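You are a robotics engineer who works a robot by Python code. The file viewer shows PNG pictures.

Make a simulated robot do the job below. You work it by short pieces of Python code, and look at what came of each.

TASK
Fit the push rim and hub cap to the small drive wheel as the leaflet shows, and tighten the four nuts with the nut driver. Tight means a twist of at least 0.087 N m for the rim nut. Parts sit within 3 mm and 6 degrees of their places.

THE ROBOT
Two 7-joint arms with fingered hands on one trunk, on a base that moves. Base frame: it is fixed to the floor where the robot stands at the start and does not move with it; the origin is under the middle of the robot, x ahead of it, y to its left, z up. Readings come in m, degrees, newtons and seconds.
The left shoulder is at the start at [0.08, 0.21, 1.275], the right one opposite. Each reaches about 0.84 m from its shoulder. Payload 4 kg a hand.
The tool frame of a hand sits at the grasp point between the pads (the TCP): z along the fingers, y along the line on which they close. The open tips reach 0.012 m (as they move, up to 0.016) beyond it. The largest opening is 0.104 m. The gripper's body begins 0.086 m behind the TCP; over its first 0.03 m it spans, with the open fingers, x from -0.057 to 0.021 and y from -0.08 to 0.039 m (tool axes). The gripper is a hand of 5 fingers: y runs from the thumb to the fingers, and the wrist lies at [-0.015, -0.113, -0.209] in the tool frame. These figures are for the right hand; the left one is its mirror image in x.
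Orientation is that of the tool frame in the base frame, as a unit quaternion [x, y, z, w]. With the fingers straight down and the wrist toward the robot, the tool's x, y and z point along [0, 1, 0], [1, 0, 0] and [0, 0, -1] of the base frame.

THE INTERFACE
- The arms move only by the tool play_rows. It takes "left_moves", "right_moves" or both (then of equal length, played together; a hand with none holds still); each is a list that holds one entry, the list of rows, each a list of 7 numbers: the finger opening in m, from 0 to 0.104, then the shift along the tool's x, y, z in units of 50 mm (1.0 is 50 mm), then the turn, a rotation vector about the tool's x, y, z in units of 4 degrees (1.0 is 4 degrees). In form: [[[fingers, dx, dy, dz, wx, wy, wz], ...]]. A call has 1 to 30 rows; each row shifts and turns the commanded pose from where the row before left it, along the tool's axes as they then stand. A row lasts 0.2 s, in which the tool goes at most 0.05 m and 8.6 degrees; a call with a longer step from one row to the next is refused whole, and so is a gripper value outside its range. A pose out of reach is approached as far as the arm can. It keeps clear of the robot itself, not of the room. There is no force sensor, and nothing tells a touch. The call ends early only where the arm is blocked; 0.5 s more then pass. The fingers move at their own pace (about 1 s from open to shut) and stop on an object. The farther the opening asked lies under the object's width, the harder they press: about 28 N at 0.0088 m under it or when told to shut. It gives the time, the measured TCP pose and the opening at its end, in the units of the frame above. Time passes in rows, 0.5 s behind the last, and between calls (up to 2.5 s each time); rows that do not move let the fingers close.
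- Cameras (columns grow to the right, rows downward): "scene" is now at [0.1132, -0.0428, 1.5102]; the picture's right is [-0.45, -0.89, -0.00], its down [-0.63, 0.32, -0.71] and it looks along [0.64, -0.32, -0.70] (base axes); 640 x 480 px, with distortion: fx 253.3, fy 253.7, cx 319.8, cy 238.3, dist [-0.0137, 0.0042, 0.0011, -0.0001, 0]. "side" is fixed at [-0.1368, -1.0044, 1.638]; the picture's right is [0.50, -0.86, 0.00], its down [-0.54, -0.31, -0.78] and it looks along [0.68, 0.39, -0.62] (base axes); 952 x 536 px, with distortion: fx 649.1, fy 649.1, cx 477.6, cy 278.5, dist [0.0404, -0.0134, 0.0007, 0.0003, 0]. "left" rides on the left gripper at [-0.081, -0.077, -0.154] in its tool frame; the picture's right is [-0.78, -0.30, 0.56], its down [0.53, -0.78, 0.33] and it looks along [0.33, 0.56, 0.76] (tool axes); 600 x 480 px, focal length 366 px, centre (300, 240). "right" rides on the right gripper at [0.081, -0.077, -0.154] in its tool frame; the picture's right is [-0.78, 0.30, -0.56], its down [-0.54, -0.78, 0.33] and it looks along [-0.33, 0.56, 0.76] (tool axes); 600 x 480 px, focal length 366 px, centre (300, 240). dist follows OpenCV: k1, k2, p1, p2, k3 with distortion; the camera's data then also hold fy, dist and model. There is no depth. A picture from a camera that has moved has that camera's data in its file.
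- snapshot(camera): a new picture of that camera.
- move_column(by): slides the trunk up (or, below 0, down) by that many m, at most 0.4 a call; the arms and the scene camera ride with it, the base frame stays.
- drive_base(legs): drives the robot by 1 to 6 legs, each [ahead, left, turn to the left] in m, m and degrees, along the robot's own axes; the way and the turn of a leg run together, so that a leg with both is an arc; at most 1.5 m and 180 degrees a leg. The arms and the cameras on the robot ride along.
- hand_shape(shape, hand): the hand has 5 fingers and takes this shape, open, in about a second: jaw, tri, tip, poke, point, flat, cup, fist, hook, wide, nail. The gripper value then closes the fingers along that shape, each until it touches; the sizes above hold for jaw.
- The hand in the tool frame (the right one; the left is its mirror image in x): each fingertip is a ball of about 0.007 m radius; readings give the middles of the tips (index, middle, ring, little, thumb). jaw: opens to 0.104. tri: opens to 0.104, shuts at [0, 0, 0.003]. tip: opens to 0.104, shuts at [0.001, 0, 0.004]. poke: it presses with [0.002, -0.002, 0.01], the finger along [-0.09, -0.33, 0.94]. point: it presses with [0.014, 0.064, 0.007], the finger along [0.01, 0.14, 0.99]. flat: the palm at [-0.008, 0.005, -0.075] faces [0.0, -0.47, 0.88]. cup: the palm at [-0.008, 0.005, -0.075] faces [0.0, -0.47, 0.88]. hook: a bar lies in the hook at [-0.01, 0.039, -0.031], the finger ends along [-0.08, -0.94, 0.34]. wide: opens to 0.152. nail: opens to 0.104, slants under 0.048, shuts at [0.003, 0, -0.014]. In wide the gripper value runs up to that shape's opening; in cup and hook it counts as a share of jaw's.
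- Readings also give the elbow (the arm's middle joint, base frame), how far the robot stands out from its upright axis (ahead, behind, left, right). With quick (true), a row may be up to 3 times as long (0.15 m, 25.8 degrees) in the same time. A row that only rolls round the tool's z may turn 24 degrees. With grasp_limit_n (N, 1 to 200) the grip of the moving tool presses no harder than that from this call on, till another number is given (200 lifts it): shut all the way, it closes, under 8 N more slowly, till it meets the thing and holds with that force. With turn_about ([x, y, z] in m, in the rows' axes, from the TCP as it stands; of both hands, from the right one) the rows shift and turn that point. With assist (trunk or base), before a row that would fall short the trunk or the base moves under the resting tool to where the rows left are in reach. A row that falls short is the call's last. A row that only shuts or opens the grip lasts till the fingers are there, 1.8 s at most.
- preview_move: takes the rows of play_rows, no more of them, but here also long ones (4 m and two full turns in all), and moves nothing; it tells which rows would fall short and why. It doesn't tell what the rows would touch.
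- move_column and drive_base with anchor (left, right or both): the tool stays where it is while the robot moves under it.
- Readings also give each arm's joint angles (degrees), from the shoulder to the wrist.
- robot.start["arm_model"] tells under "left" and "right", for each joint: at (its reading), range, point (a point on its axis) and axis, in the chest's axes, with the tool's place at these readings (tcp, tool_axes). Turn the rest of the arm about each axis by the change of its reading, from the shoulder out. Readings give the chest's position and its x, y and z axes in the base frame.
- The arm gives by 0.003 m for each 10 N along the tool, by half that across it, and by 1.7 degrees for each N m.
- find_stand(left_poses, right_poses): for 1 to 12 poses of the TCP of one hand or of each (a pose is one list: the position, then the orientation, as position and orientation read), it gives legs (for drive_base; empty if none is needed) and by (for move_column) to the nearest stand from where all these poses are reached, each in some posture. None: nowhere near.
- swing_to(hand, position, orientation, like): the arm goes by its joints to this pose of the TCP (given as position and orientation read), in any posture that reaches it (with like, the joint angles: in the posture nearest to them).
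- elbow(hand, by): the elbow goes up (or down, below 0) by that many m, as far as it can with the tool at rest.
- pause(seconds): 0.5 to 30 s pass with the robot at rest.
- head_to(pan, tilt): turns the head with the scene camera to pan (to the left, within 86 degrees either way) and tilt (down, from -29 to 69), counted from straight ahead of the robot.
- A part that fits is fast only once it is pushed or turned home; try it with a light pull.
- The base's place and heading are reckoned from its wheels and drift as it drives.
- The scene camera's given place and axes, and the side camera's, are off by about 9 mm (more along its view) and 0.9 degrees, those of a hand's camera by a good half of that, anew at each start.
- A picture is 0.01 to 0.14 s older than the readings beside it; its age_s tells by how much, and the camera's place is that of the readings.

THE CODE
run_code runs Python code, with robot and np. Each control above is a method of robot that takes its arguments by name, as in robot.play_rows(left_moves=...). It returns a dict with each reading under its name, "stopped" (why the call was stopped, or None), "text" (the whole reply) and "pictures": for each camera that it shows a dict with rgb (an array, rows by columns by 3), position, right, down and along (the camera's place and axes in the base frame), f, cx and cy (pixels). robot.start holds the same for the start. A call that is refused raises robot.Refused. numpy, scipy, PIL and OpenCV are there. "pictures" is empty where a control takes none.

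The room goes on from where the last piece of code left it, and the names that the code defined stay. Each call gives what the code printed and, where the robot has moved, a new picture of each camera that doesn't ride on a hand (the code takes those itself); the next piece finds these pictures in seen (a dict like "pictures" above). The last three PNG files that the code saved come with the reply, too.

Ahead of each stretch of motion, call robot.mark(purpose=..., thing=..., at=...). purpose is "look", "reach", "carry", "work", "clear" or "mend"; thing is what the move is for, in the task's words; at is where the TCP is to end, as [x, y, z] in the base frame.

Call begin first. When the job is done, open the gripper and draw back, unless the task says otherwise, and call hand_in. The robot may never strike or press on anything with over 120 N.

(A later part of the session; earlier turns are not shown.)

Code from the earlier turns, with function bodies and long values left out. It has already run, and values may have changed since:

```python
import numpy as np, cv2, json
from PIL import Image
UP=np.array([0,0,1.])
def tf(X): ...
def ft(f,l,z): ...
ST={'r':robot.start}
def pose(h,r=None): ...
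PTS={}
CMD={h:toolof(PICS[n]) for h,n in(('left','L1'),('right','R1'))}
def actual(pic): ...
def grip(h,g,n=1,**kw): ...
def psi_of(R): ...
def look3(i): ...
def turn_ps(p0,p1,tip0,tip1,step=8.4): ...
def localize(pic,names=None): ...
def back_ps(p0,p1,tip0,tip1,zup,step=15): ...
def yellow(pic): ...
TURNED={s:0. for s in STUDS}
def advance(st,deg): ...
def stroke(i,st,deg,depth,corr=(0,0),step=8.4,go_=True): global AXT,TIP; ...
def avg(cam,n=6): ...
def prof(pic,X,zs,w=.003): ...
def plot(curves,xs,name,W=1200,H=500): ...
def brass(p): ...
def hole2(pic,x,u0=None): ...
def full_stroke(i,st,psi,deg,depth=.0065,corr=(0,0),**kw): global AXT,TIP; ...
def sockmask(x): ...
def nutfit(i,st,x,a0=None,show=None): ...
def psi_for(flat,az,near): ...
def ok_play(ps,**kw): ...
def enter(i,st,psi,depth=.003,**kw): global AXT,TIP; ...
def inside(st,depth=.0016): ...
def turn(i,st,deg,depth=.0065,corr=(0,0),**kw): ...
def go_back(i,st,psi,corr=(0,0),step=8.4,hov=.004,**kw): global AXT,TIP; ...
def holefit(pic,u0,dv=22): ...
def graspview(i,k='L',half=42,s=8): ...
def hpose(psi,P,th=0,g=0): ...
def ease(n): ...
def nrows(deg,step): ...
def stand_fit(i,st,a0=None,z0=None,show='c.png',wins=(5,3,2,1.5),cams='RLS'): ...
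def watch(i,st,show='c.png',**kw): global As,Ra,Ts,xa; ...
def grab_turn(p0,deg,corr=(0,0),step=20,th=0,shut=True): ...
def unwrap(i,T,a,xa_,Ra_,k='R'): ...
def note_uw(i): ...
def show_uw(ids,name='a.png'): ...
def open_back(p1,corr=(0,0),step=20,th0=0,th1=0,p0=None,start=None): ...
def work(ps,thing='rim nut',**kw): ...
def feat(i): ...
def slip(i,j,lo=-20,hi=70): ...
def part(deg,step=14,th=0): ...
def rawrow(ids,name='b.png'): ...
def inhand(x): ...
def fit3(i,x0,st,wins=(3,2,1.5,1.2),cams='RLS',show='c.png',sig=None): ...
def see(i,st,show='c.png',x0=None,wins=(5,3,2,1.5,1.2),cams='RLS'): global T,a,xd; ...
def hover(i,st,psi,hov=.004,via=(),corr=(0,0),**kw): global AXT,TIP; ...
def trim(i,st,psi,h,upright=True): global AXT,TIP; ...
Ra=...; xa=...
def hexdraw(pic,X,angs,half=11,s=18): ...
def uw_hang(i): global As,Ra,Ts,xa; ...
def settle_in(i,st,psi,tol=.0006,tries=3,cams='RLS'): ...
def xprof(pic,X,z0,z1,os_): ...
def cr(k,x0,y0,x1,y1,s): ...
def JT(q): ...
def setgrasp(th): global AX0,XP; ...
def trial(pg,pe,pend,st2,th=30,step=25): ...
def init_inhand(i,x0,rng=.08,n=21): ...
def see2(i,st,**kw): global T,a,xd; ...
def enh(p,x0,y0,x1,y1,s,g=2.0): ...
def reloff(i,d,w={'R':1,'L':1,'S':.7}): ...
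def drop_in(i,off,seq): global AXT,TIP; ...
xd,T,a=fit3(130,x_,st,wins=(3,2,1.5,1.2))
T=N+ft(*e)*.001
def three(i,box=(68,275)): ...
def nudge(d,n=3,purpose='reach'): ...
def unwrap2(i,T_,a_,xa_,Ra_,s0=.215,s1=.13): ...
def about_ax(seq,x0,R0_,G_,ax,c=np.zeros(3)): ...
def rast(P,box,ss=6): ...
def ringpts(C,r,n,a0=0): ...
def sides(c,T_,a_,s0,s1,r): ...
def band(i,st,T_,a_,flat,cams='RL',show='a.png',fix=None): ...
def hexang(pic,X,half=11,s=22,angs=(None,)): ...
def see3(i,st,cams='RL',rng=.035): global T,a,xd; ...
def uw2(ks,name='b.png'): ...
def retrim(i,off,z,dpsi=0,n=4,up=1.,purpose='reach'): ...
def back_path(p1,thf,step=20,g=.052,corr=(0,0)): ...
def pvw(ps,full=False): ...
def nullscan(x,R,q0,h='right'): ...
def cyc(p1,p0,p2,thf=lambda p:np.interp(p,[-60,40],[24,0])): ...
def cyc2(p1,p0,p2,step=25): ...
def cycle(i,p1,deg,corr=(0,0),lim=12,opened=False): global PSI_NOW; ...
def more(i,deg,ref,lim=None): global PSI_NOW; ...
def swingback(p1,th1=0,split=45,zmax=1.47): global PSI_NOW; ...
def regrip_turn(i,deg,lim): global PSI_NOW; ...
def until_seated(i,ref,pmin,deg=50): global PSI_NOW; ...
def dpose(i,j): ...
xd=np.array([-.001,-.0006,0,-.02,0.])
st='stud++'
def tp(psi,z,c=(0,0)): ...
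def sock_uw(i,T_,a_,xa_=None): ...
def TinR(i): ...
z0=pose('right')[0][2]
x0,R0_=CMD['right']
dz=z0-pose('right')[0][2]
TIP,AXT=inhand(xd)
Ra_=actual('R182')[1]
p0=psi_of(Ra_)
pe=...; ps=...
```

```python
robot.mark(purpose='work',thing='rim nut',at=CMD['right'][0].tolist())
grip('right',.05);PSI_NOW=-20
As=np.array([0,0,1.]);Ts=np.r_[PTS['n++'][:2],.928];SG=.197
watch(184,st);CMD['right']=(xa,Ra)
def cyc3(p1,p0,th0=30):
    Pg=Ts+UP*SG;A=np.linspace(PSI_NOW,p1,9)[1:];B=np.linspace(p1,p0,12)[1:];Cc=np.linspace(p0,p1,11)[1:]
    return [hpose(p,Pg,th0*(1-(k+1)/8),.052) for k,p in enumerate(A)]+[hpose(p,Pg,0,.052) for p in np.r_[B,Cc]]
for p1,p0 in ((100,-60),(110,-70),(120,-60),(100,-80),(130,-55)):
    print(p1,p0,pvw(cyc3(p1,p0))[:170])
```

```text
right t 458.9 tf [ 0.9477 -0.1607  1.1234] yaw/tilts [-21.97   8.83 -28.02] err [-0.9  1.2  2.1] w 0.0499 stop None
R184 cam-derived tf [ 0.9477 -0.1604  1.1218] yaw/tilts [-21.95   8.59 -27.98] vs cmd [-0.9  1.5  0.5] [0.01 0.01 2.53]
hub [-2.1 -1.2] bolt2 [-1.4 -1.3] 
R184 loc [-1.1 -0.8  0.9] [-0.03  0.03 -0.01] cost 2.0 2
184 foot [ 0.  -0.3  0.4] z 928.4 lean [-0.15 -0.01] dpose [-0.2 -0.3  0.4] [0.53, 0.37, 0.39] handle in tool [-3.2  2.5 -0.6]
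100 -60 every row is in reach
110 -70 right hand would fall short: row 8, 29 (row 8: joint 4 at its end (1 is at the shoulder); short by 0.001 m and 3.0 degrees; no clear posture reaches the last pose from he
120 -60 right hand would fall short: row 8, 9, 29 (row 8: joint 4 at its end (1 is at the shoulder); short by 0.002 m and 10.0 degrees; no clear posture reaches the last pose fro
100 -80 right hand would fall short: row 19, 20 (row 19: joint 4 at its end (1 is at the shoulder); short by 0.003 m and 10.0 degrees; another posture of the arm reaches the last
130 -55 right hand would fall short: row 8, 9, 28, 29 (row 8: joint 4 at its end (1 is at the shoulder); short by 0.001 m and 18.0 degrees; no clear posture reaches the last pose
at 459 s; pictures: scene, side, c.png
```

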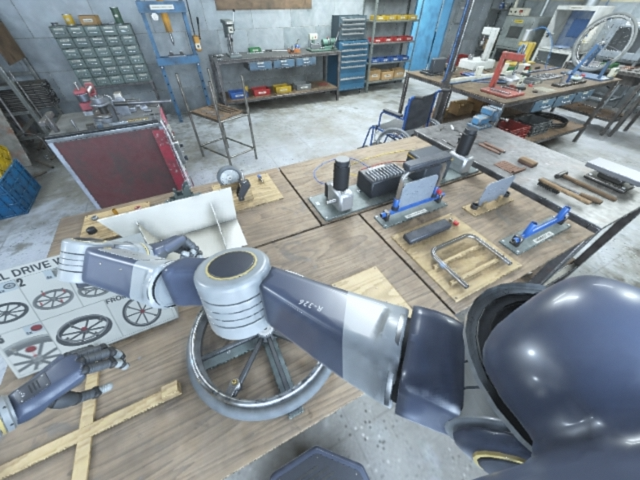

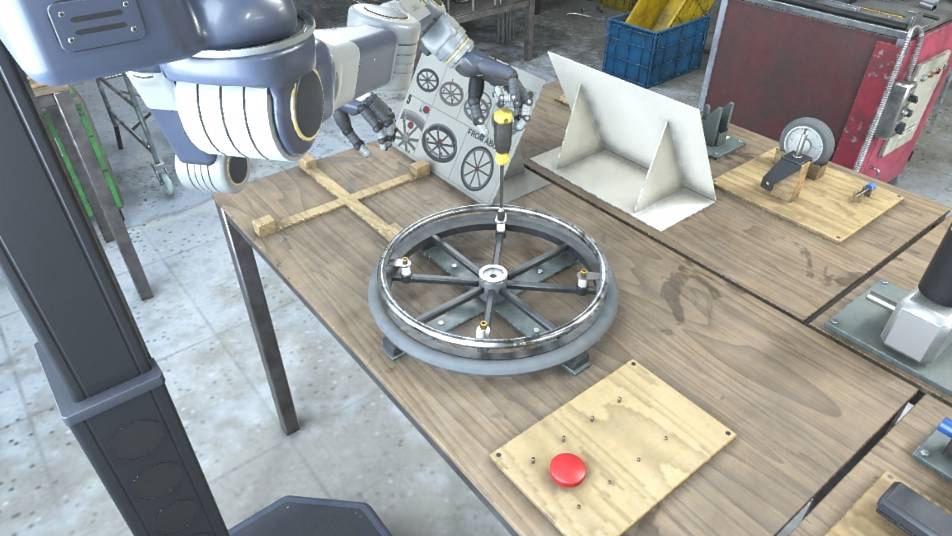

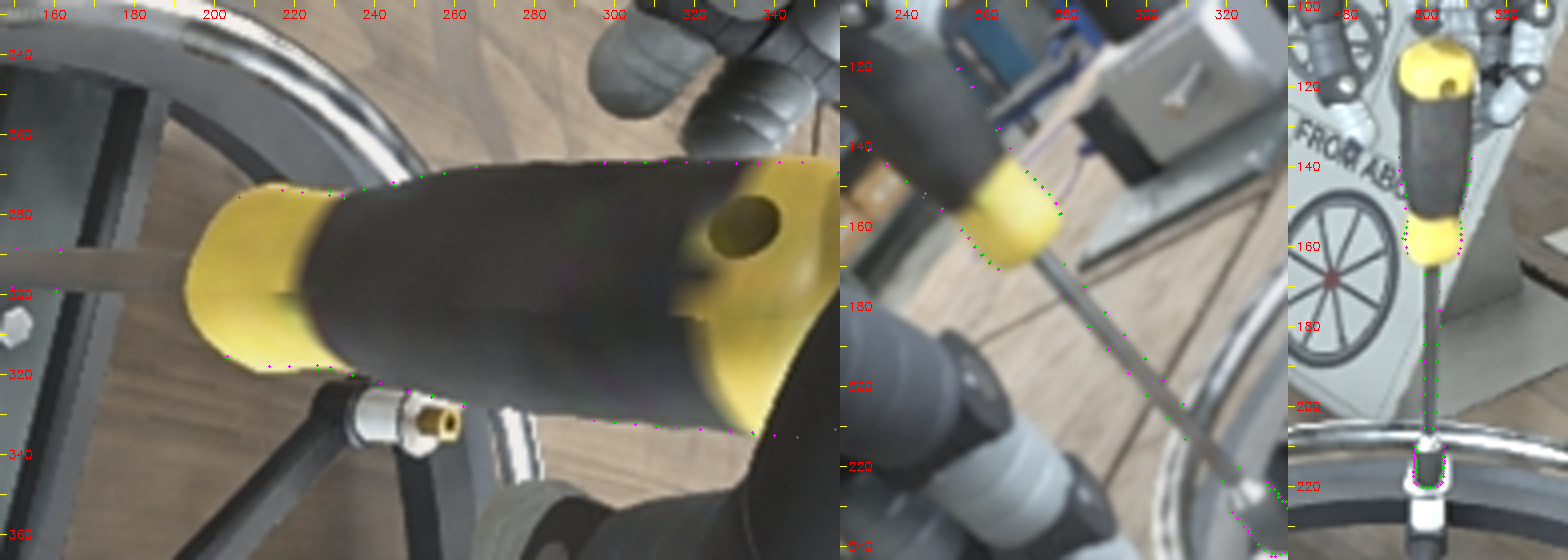

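```python
import io,contextlib
def quiet(f,*a_,**k):
    with contextlib.redirect_stdout(io.StringIO()): return f(*a_,**k)
def status(i):
    print(i,'turned %.0f'%TURNED[st],'psi %.1f'%psi_of(Ra),'foot z %.1f'%(Ts[2]*1e3),'lean',np.round(np.degrees(tf(As)[:2]),1),'handle',np.round(Ra.T@(Ts+As*SG-xa)*1e3,1),'tips',np.array(ST['r']['right_fingertips'])[[0,1,4],0]*1e3,'w',ST['r']['right_width'],'elb',np.round(tf(np.array(ST['r']['right_elbow'])),2),'j4',ST['r']['right_joint angles'][3])
def run_cycles(i,n,p1,deg,lim=12,th0=0,opened=False):
    global PSI_NOW
    ids=[]
    for c in range(n):
        CMD['right']=(xa,Ra);Ts[2]=max(.9254,Ts[2]-.0002);p0=PSI_NOW
        quiet(work,([] if opened and c==0 else [(xa,Ra,.05)])+back_path(p1,lambda p:(th0 if c==0 else 0)*np.clip(1-(p-p0)/80,0,1),19));PSI_NOW=p1
        quiet(watch,i,st,show=None);note_uw(i);status(i)
        assert np.degrees(np.hypot(*As[:2]))<2.5 and np.linalg.norm(Ra.T@(Ts+As*SG-xa))<.007
        quiet(work,grab_turn(p1,deg,step=19),grasp_limit_n=lim);advance(st,deg-3);PSI_NOW=p1-deg
        quiet(watch,i+1,st,show='c.png' if c==n-1 else None);note_uw(i+1);status(i+1);ids+=[i,i+1];i+=2
        if ST['r']['right_fingertips'][4][0]<-.0025: print('resists');break
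    show_uw(ids[0::2]+ids[1::2]);return i
nx=run_cycles(185,2,97,156,th0=29,opened=True);print(nx)
```

```text
185 turned 86 psi 97.0 foot z 928.7 lean [ 0.  -0.2] handle [-2.3  1.8 -0.4] tips [ 9.2 -8.4  0.2] w 0.0513 elb [ 0.71 -0.42  1.33] j4 23.6
186 turned 239 psi -59.0 foot z 928.4 lean [-0.1  0.7] handle [-1.5 -1.2 -0.5] tips [ 9.4 -9.9 -1.7] w 0.0248 elb [ 0.68 -0.31  1.34] j4 20.6
187 turned 239 psi 97.4 foot z 928.7 lean [-0.   0.1] handle [-1.   0.2  0.2] tips [ 9.3 -9.2 -0.5] w 0.0516 elb [ 0.71 -0.42  1.33] j4 22.7
188 turned 392 psi -59.3 foot z 928.2 lean [-0.1 -0.1] handle [-1.2  0.4 -0. ] tips [ 8.4 -8.5  0.2] w 0.0216 elb [ 0.69 -0.31  1.34] j4 21.6
189
at 473 s; pictures: scene, side, c.png, a.png
```

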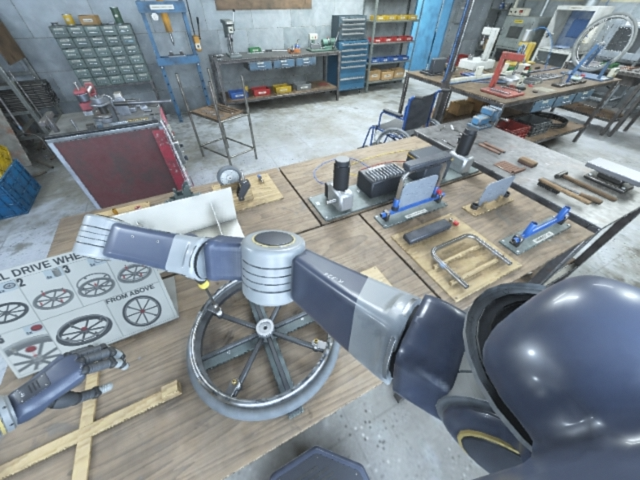

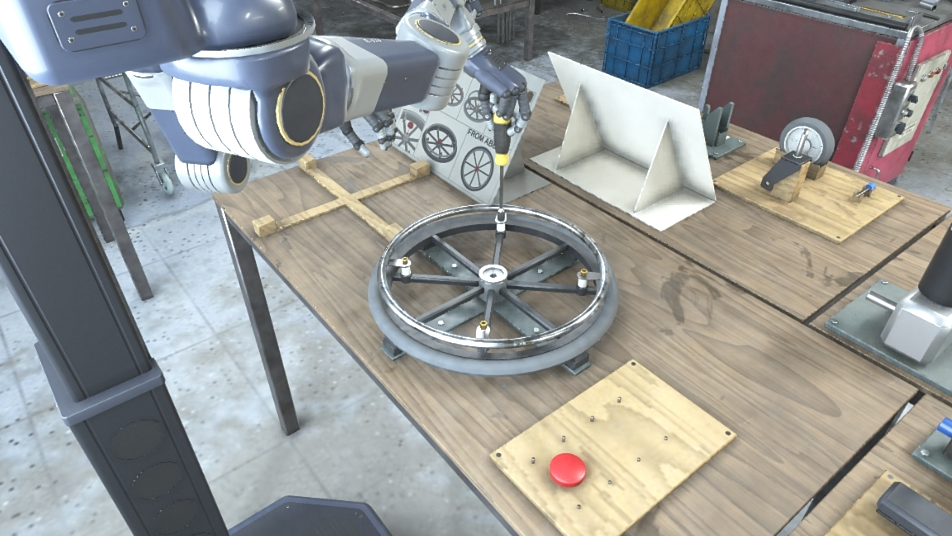

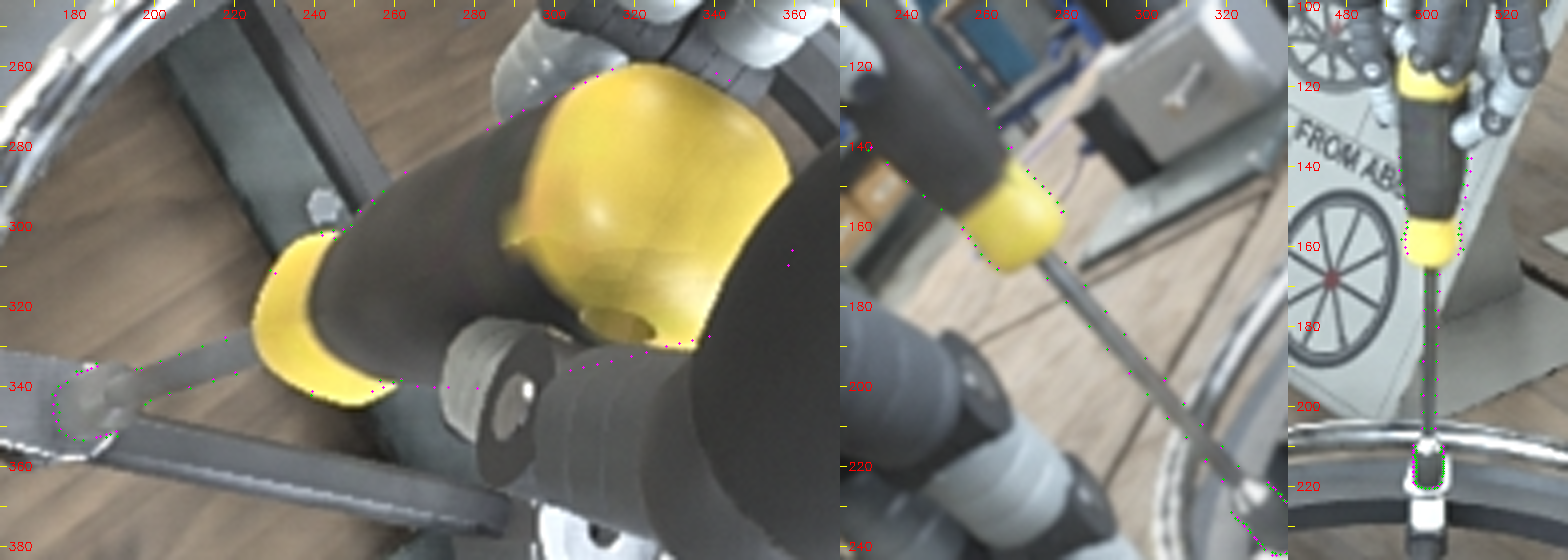

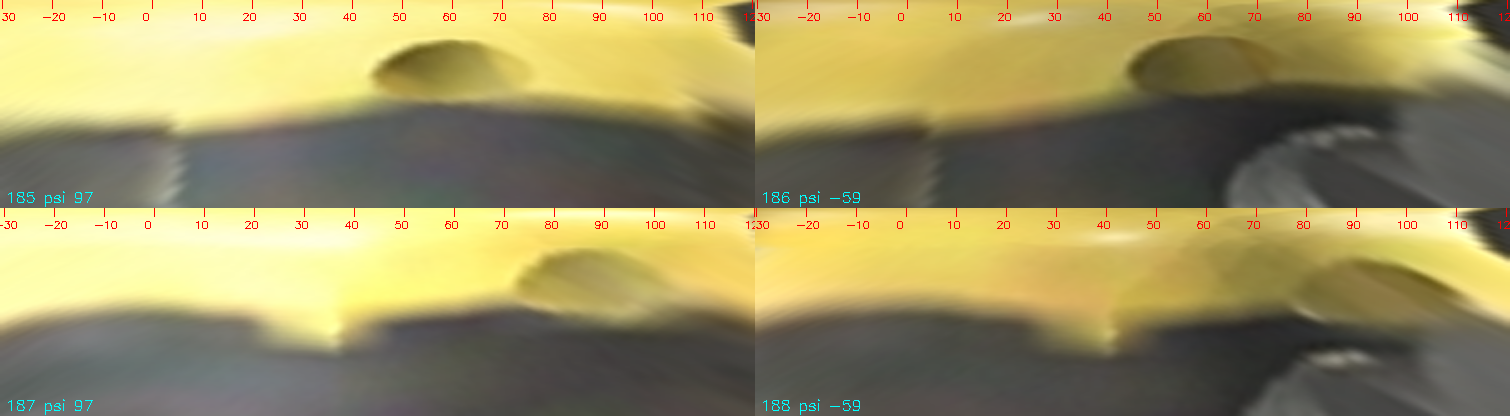

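```python
nx=run_cycles(nx,4,98,158);print(nx)
```

```text
189 turned 392 psi 98.1 foot z 927.9 lean [-0.4  0.5] handle [-0.7  0.5  1.7] tips [ 9.2 -7.7  0.6] w 0.0511 elb [ 0.71 -0.42  1.33] j4 21.3
190 turned 547 psi -60.2 foot z 927.8 lean [0.2 0.5] handle [-0.4 -1.8 -0.7] tips [ 8.1 -8.9 -0.3] w 0.0234 elb [ 0.68 -0.3   1.34] j4 18.9
191 turned 547 psi 98.3 foot z 927.7 lean [-0.4  0.2] handle [0.2 2.  0.6] tips [ 9.  -9.2  0.5] w 0.0509 elb [ 0.71 -0.41  1.33] j4 20.8
192 turned 702 psi -60.1 foot z 927.4 lean [-0.3  0.5] handle [-0.8 -2.6 -1.9] tips [ 8.4 -9.2 -0.3] w 0.0248 elb [ 0.68 -0.3   1.33] j4 20.6
193 turned 702 psi 98.0 foot z 926.9 lean [-0.4  0.6] handle [-1.3  0.5  1. ] tips [ 9.1 -9.   0.3] w 0.0515 elb [ 0.7  -0.41  1.33] j4 20.4
194 turned 857 psi -60.0 foot z 927.0 lean [0.6 0.2] handle [-0.4 -1.1  1.6] tips [ 8.5 -9.  -0.7] w 0.0266 elb [ 0.68 -0.3   1.34] j4 17.6
195 turned 857 psi 97.9 foot z 927.2 lean [ 0. -0.] handle [-0.3  0.5 -2.8] tips [ 9.1 -8.9 -0.2] w 0.051 elb [ 0.71 -0.41  1.33] j4 20.7
196 turned 1012 psi -60.1 foot z 926.9 lean [-0.9  0.6] handle [-1.9 -3.   1. ] tips [ 8.9 -8.4 -0.5] w 0.0258 elb [ 0.68 -0.31  1.33] j4 20.7
197
at 503 s; pictures: scene, side, c.png, a.png
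```

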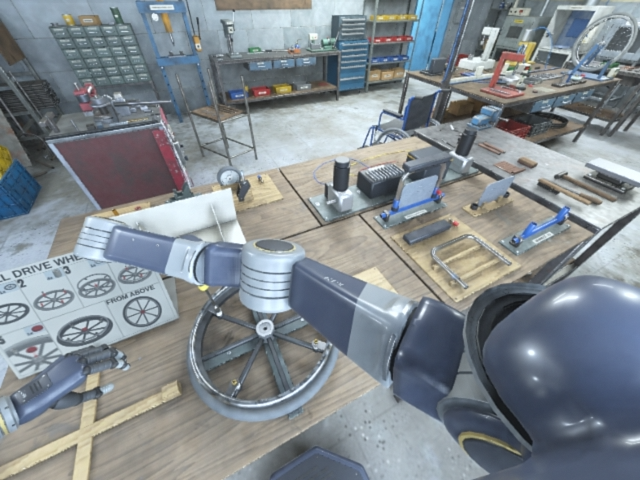

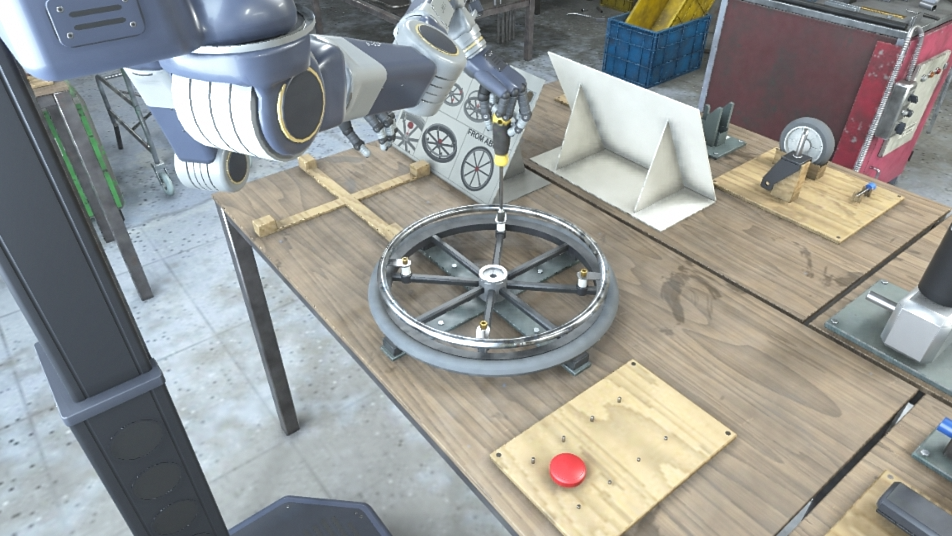

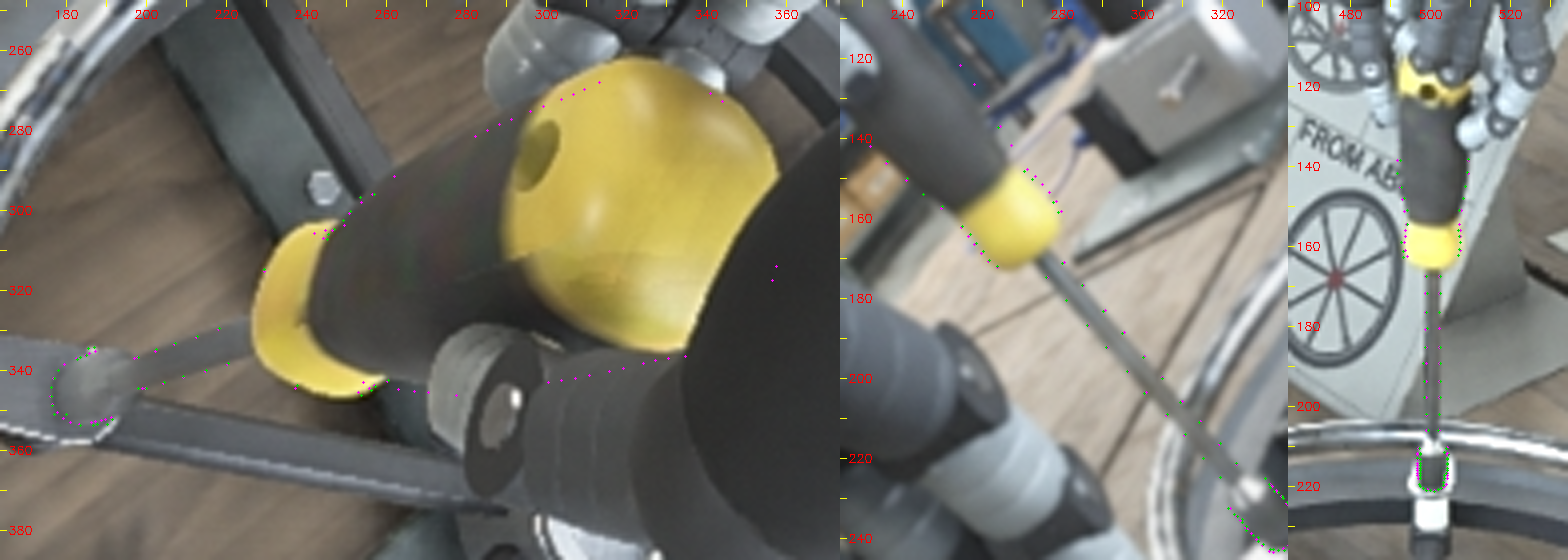

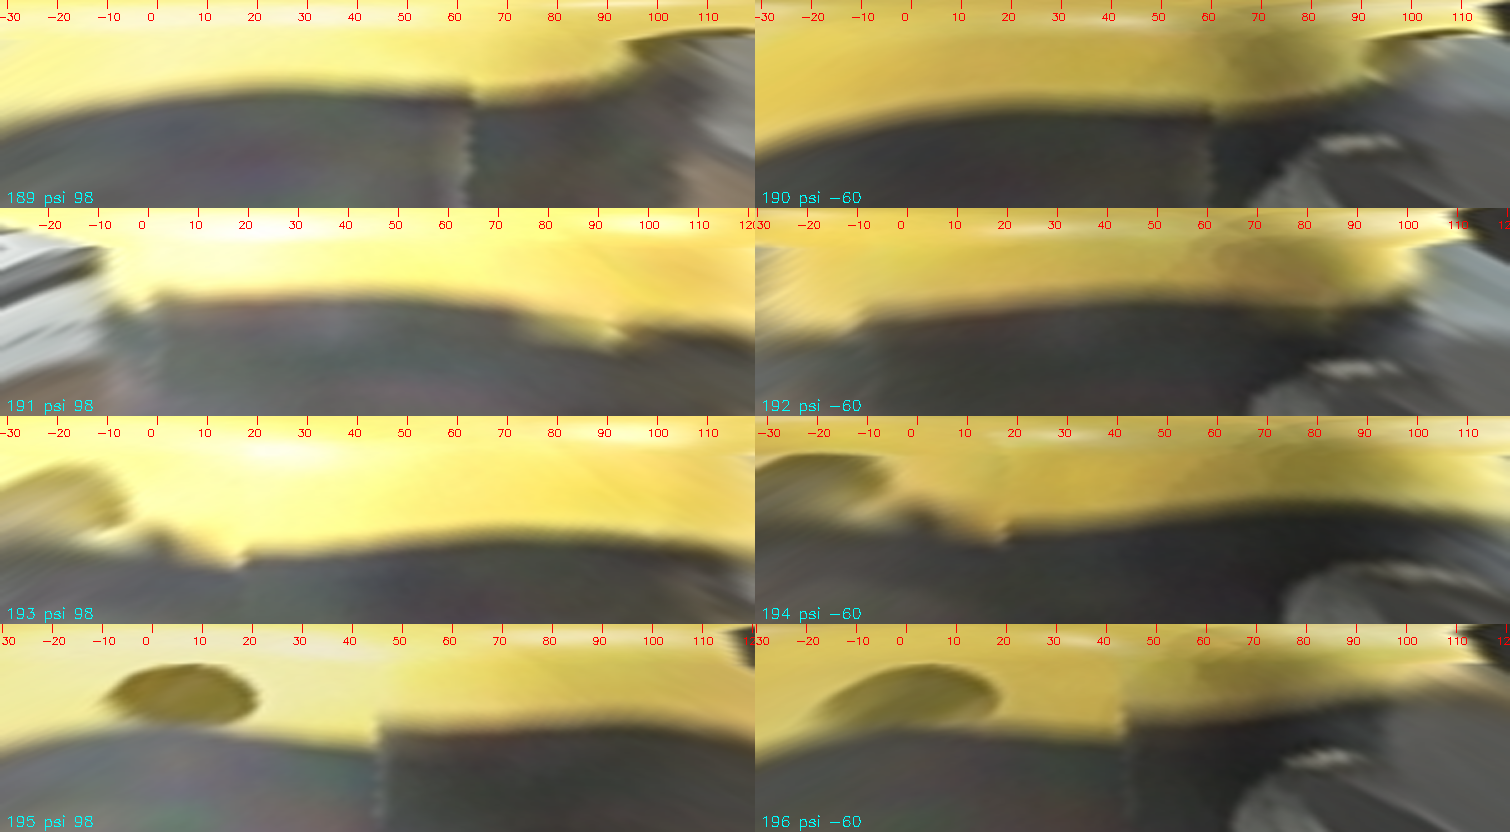

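```python
nx=run_cycles(nx,4,98,158);print(nx)
```

```text
197 turned 1012 psi 98.2 foot z 926.6 lean [-0.2  0.1] handle [-0.  -0.9  0.2] tips [ 8.8 -8.4 -1. ] w 0.0516 elb [ 0.71 -0.41  1.33] j4 19.4
198 turned 1167 psi -60.0 foot z 926.8 lean [-0.2 -0.3] handle [-1.1 -0.5  0.1] tips [ 8.7 -8.7 -0.5] w 0.0252 elb [ 0.68 -0.3   1.34] j4 19.8
199 turned 1167 psi 98.0 foot z 926.5 lean [0.1 0.1] handle [-0.6  0.2 -0.1] tips [ 9.  -9.9 -0.5] w 0.051 elb [ 0.71 -0.41  1.33] j4 20.4
200 turned 1322 psi -60.1 foot z 926.4 lean [-0.1  0.3] handle [-1.  -1.  -0.2] tips [ 8.  -8.3 -0.5] w 0.0239 elb [ 0.68 -0.3   1.34] j4 20.4
201 turned 1322 psi 98.0 foot z 926.5 lean [-0.1  0. ] handle [-0.4 -0.8 -1.9] tips [ 9.1 -8.9 -0.6] w 0.0513 elb [ 0.71 -0.41  1.33] j4 19.7
202 turned 1477 psi -60.0 foot z 926.5 lean [-0.1 -0.1] handle [-0.1 -1.6  1.2] tips [ 8.8 -9.  -0.4] w 0.0223 elb [ 0.68 -0.31  1.34] j4 20.3
203 turned 1477 psi 98.1 foot z 926.3 lean [-0.5  0.7] handle [ 0.7 -1.3  1.8] tips [ 8.5 -9.   0.4] w 0.0511 elb [ 0.71 -0.41  1.33] j4 19.7
204 turned 1632 psi -60.0 foot z 926.8 lean [-0.5 -0.2] handle [-1.3 -3.4 -1.6] tips [ 8.9 -8.5 -0.1] w 0.0237 elb [ 0.68 -0.31  1.33] j4 21.1
205
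at 533 s; pictures: scene, side, c.png, a.png
```

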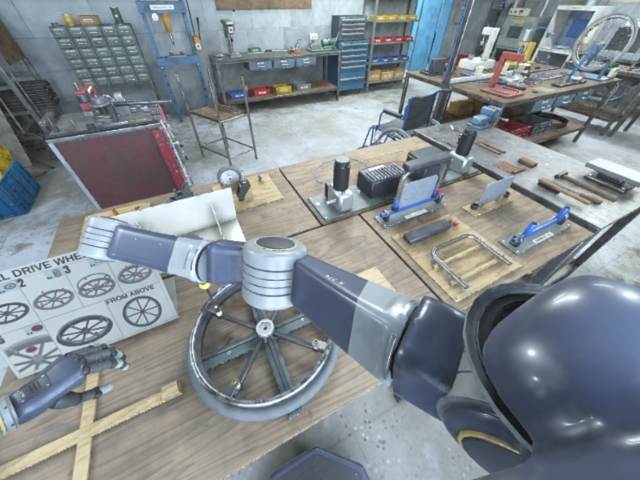

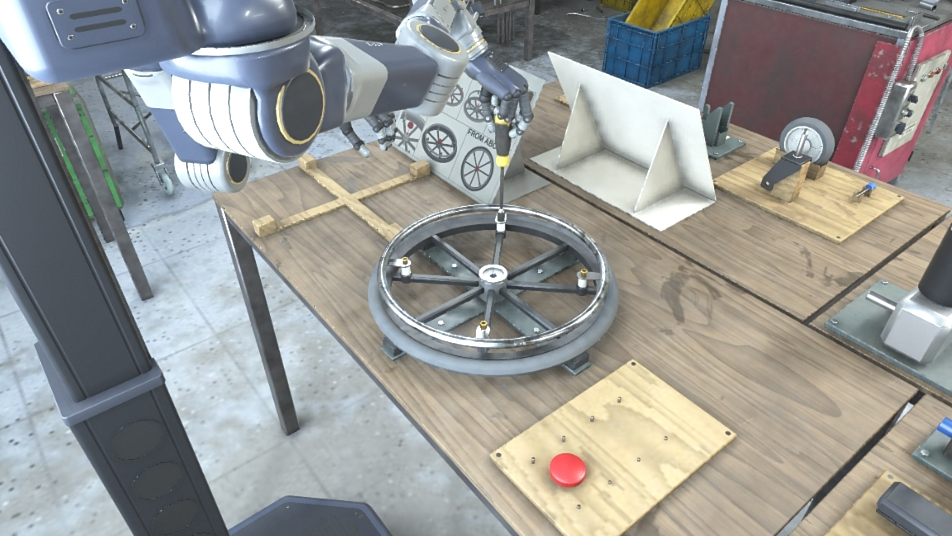

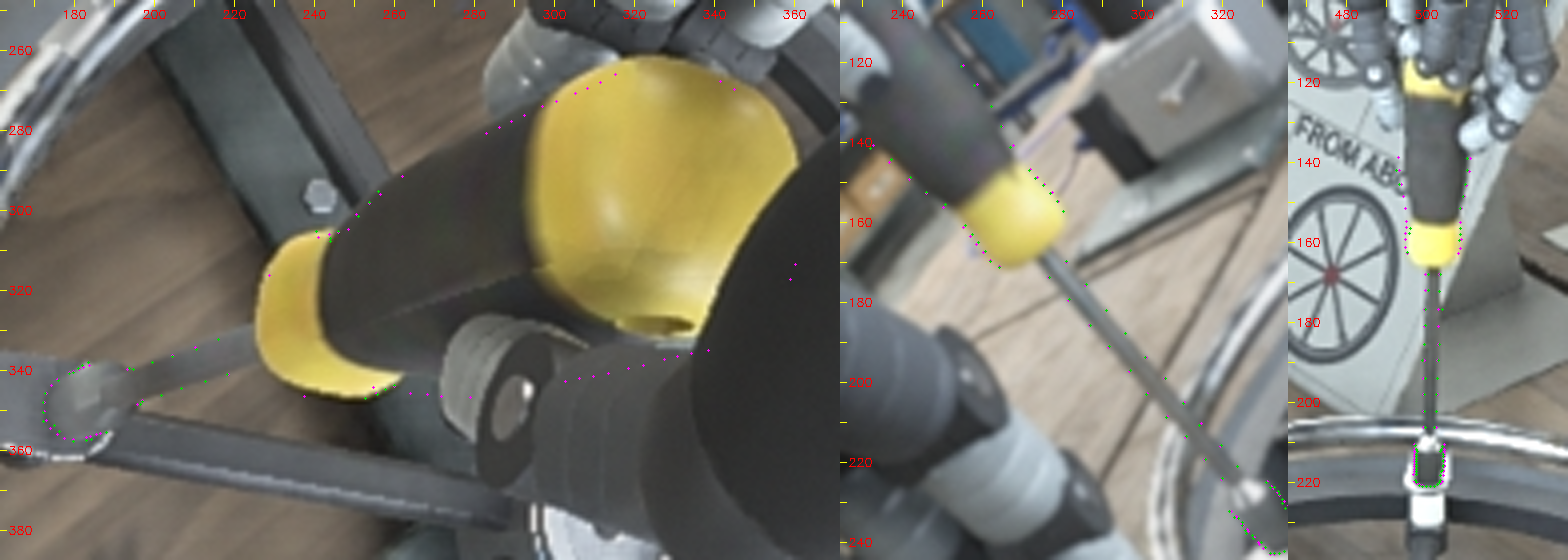

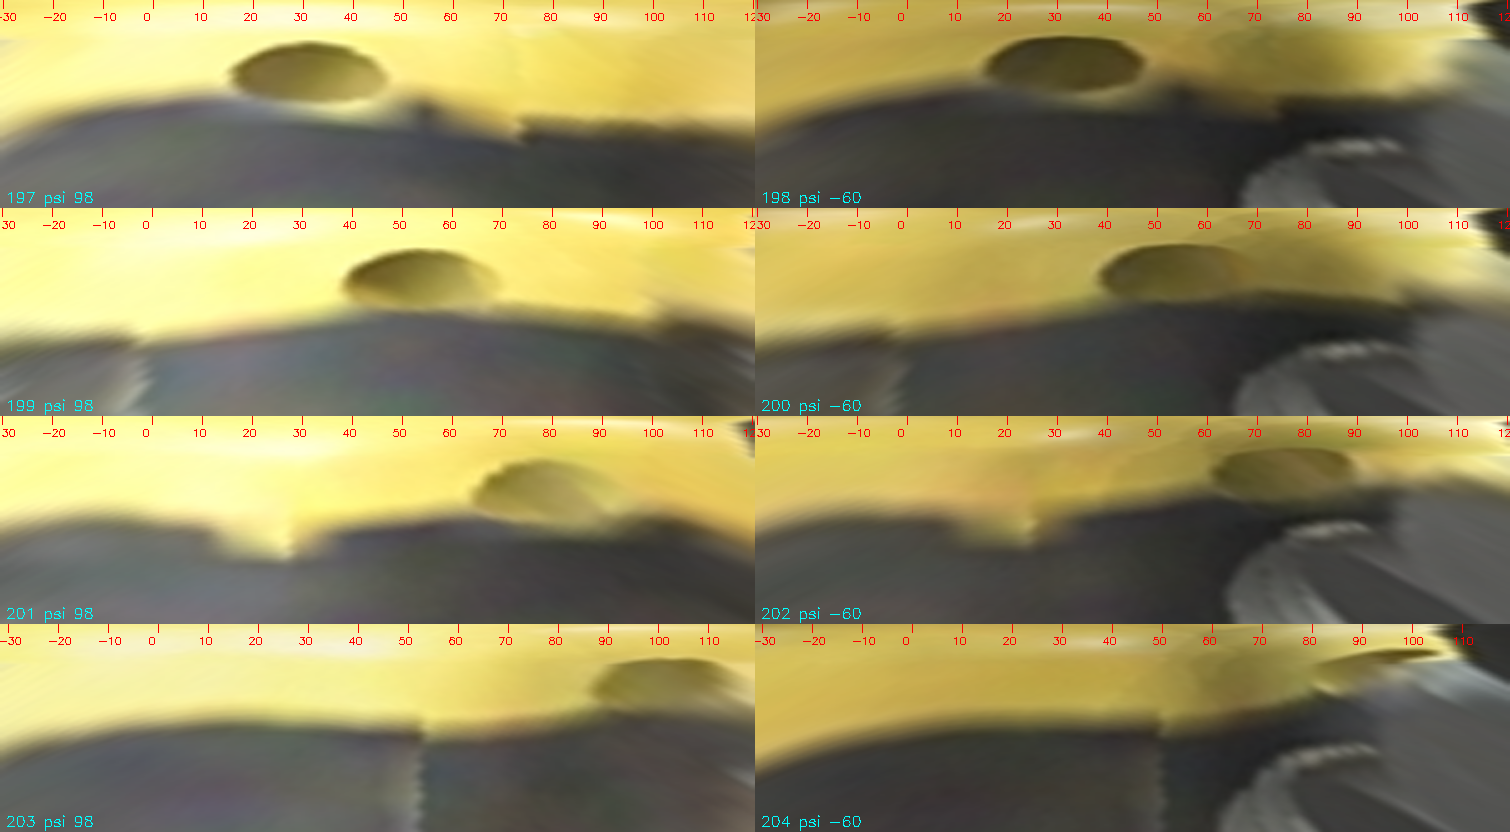

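```python
swingback(98,split=-100)
regrip_turn(205,50,20)
```

```text
right t 536.8 tf [ 0.9491 -0.1634  1.124 ] yaw/tilts [97.98 -0.19 -0.17] err [0.9 1.  0.5] w 0.0506 stop None
R205 cam-derived tf [ 0.9475 -0.1639  1.1235] yaw/tilts [98.05 -0.24 -0.2 ] vs cmd [-0.7  0.5 -0. ] [ 0.27 -0.17  0.05]

205 foot [ 0.4 -0.6 -0. ] z 926.5 lean [-0.6   0.66] dpose [0.6 0.  0.3] [0.68, 0.45, 0.42] handle in tool [0.9 0.9 0.3]
right t 539.1 tf [ 0.9517 -0.1653  1.124 ] yaw/tilts [47.83  0.16 -0.38] err [ 2.4 -0.9  0.5] w 0.02 stop None
R206 cam-derived tf [ 0.9499 -0.1656  1.124 ] yaw/tilts [47.87  0.3  -0.24] vs cmd [ 0.7 -1.2  0.6] [-0.39  0.02 -0.13]

206 foot [0.3 0.  0.2] z 926.7 lean [ 0.07 -0.81] dpose [-0.2 -0.6 -0.5] [0.39, 0.4, 0.47] handle in tool [-0.5 -1.3 -0.1]
1679.1174672525106 [  8.  70. -71.  60.  63. -59.  -1.] [ 0.69 -0.49  1.3 ] 0.02 [ 8.1 -8.6 -0.3]
at 539 s; pictures: scene, side, a.png, b.png
```

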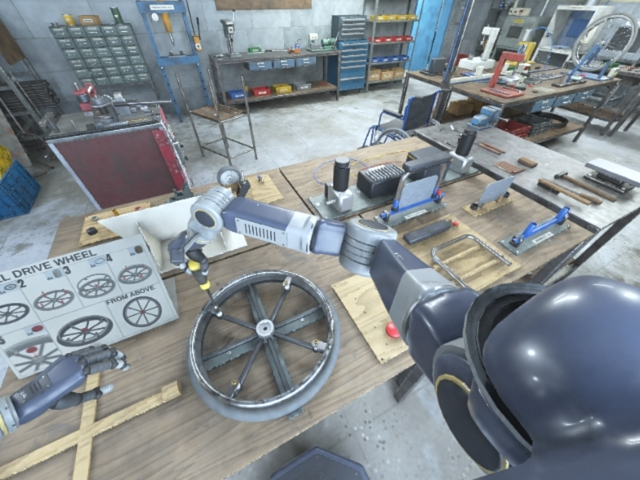

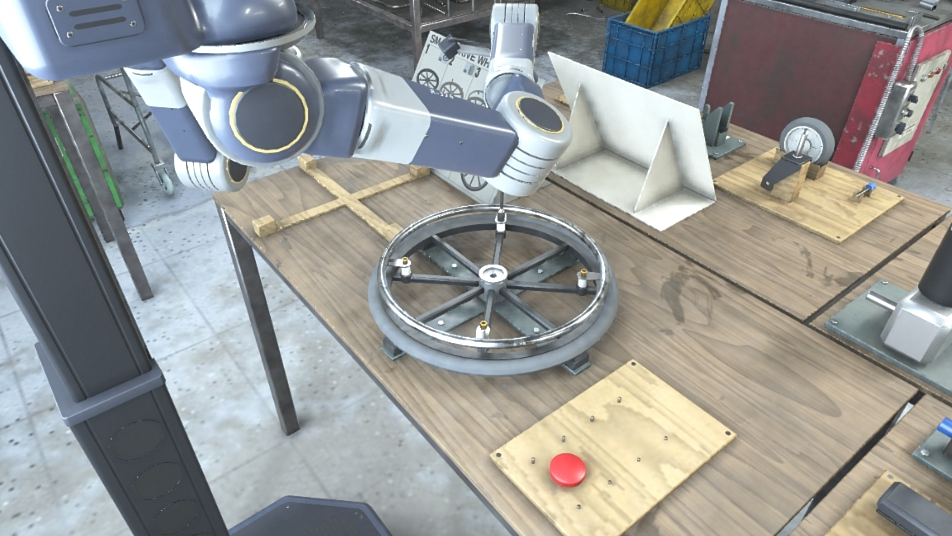

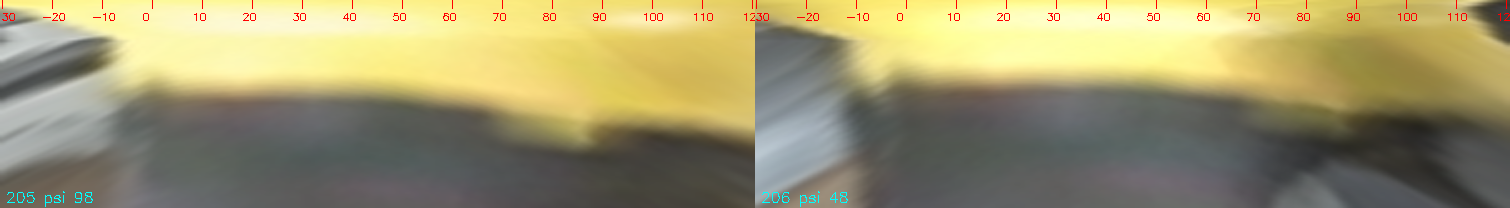

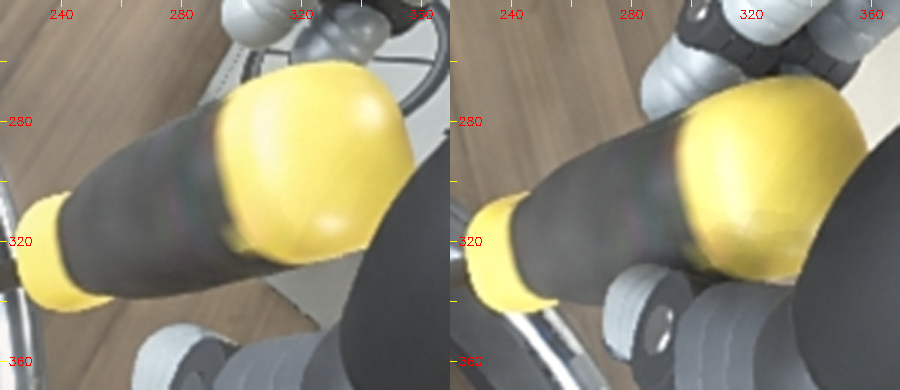

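```python
nx=until_seated(207,206,-61,deg=54);print(nx)
```

```text
right t 540.6 tf [ 0.9508 -0.1611  1.1234] yaw/tilts [-6.16  0.16  0.02] err [ 1.1  3.2 -0.2] w 0.0212 stop None
R207 cam-derived tf [ 0.9491 -0.1626  1.1232] yaw/tilts [-6.24  0.17  0.04] vs cmd [-0.6  1.7 -0.4] [ 0.06  0.16 -0.11]

207 foot [ 0.1 -0.2  0.1] z 926.8 lean [-0.34 -0.06] dpose [0.6 0.3 0.3] [0.42, 0.46, 0.48] handle in tool [-3.1 -1.8 -0.4]
1733.1174672525106 psi -6 tips [ 8.6 -7.7 -2.1] 0.0212 [ 0.7  -0.44  1.31]
208
at 541 s; pictures: scene, side, a.png, b.png
```

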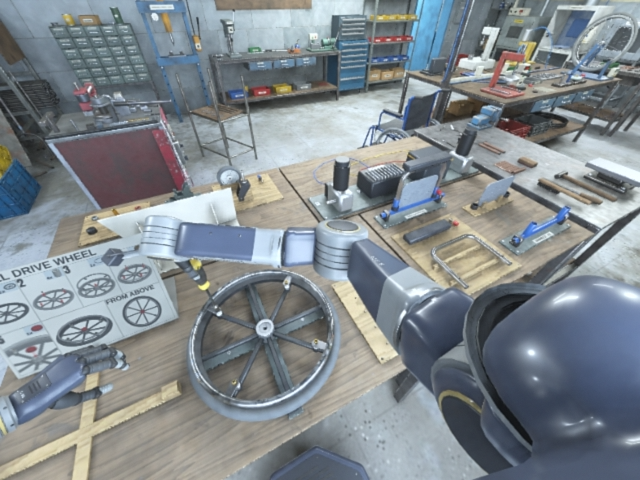

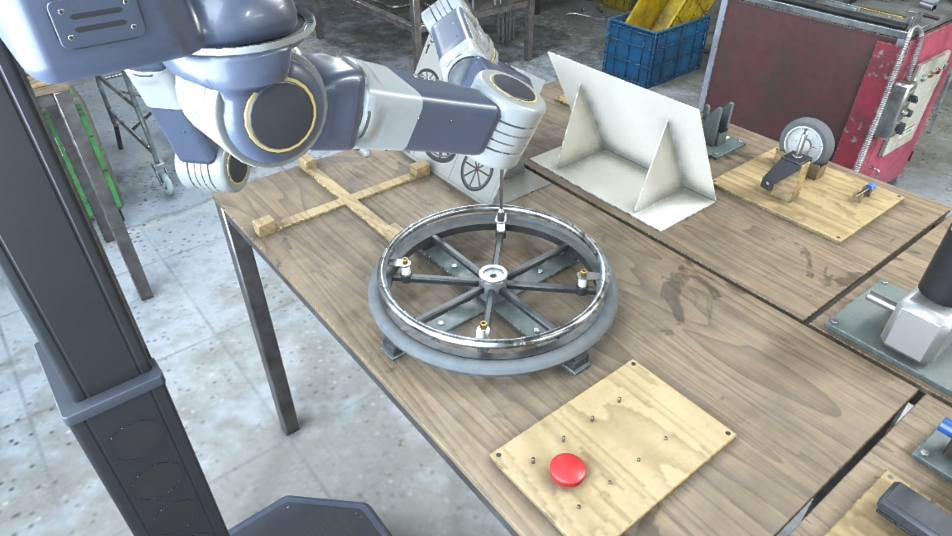

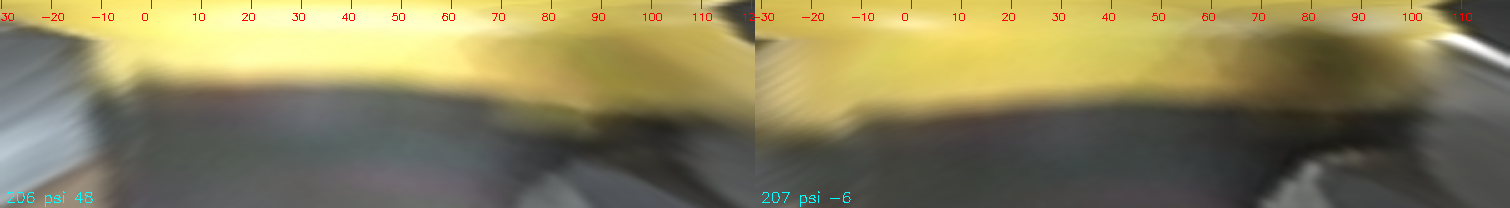

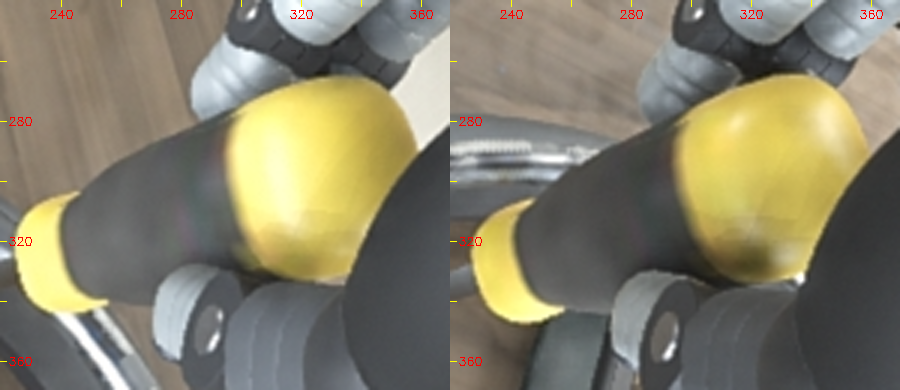

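```python
work(part(14,9));advance(st,14);PSI_NOW-=14
watch(208,st,show=None);note_uw(208);show_uw([207,208]);rawrow([206,207,208]);status(208)
```

```text
right t 541.5 tf [ 0.952  -0.1645  1.1235] yaw/tilts [-19.85  -0.16  -0.16] err [ 1.5 -1.   0. ] w 0.0208 stop None
R208 cam-derived tf [ 0.9506 -0.1653  1.1232] yaw/tilts [-19.8   -0.32  -0.19] vs cmd [ 0.1 -1.8 -0.3] [-0.29 -0.23  0.44]

208 foot [ 0.4 -0.3 -0.2] z 926.6 lean [-0.49 -0.31] dpose [-0.4  0.2  0.6] [0.57, 0.4, 0.41] handle in tool [-1.9 -2.4  0.2]
208 turned 1747 psi -19.8 foot z 926.6 lean [-0.5 -0.3] handle [-1.9 -2.4  0.2] tips [ 7.7 -7.7 -2.1] w 0.0208 elb [ 0.7  -0.41  1.31] j4 55.7
at 542 s; pictures: scene, side, a.png, b.png
```

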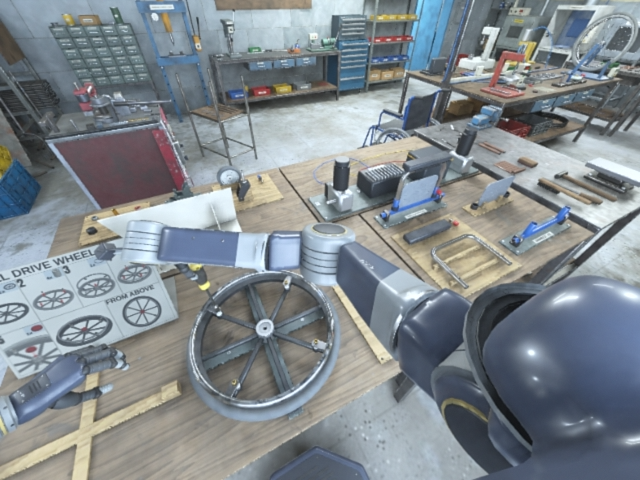

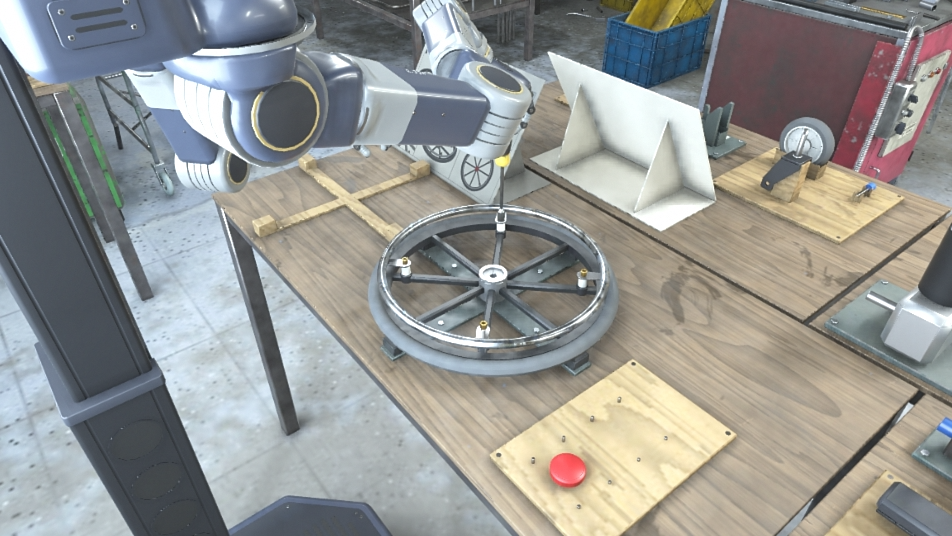

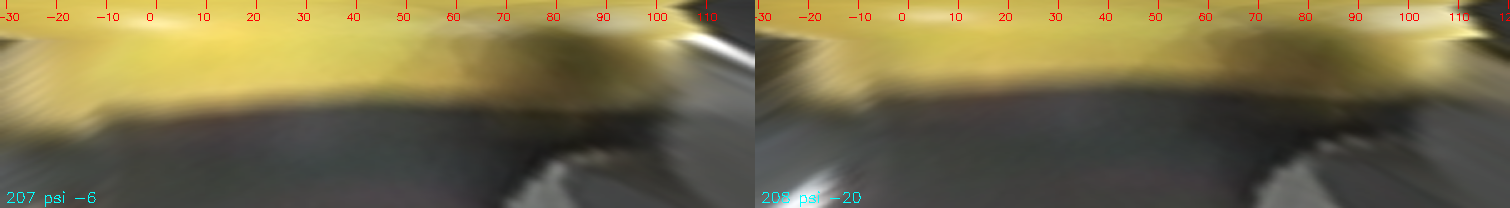

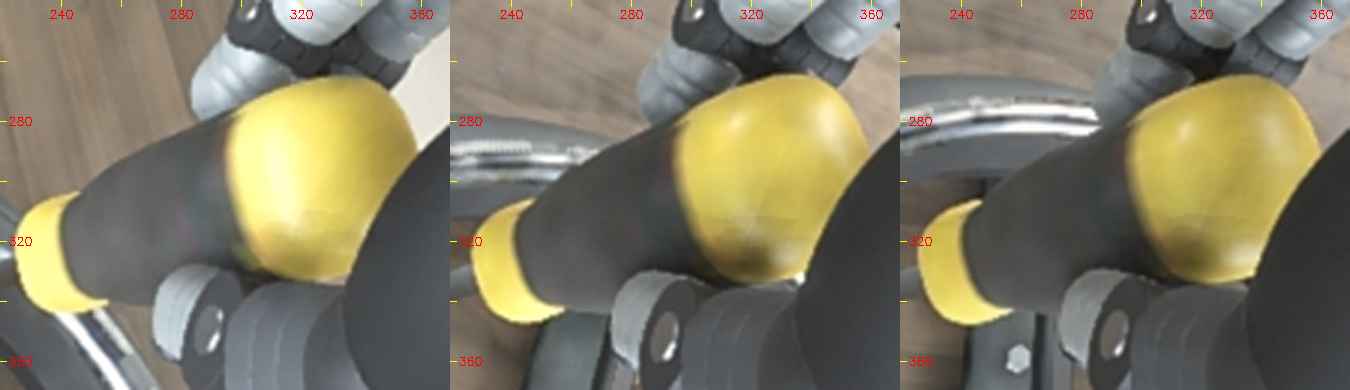

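```python
work(part(38,14));advance(st,38);PSI_NOW-=38
watch(209,st,show=None);note_uw(209);show_uw([208,209]);rawrow([206,208,209]);status(209)
```

```text
right t 542.8 tf [ 0.9522 -0.1653  1.1237] yaw/tilts [-57.91   0.26  -0.  ] err [ 1.6  0.  -0.1] w 0.0205 stop None
R209 cam-derived tf [ 0.9525 -0.164   1.1232] yaw/tilts [-57.9    0.3   -0.11] vs cmd [ 1.9  1.4 -0.6] [ 0.19  0.25 -0.1 ]

209 foot [ 0.2 -0.  -0.1] z 926.5 lean [-0.34 -0.  ] dpose [-0.9 -0.6  0.1] [0.54, 0.37, 0.48] handle in tool [-3.4 -1.9 -0.1]
209 turned 1785 psi -57.9 foot z 926.5 lean [-0.3 -0. ] handle [-3.4 -1.9 -0.1] tips [ 7.7 -8.5 -2.1] w 0.0205 elb [ 0.68 -0.31  1.34] j4 21.7
at 543 s; pictures: scene, side, a.png, b.png
```

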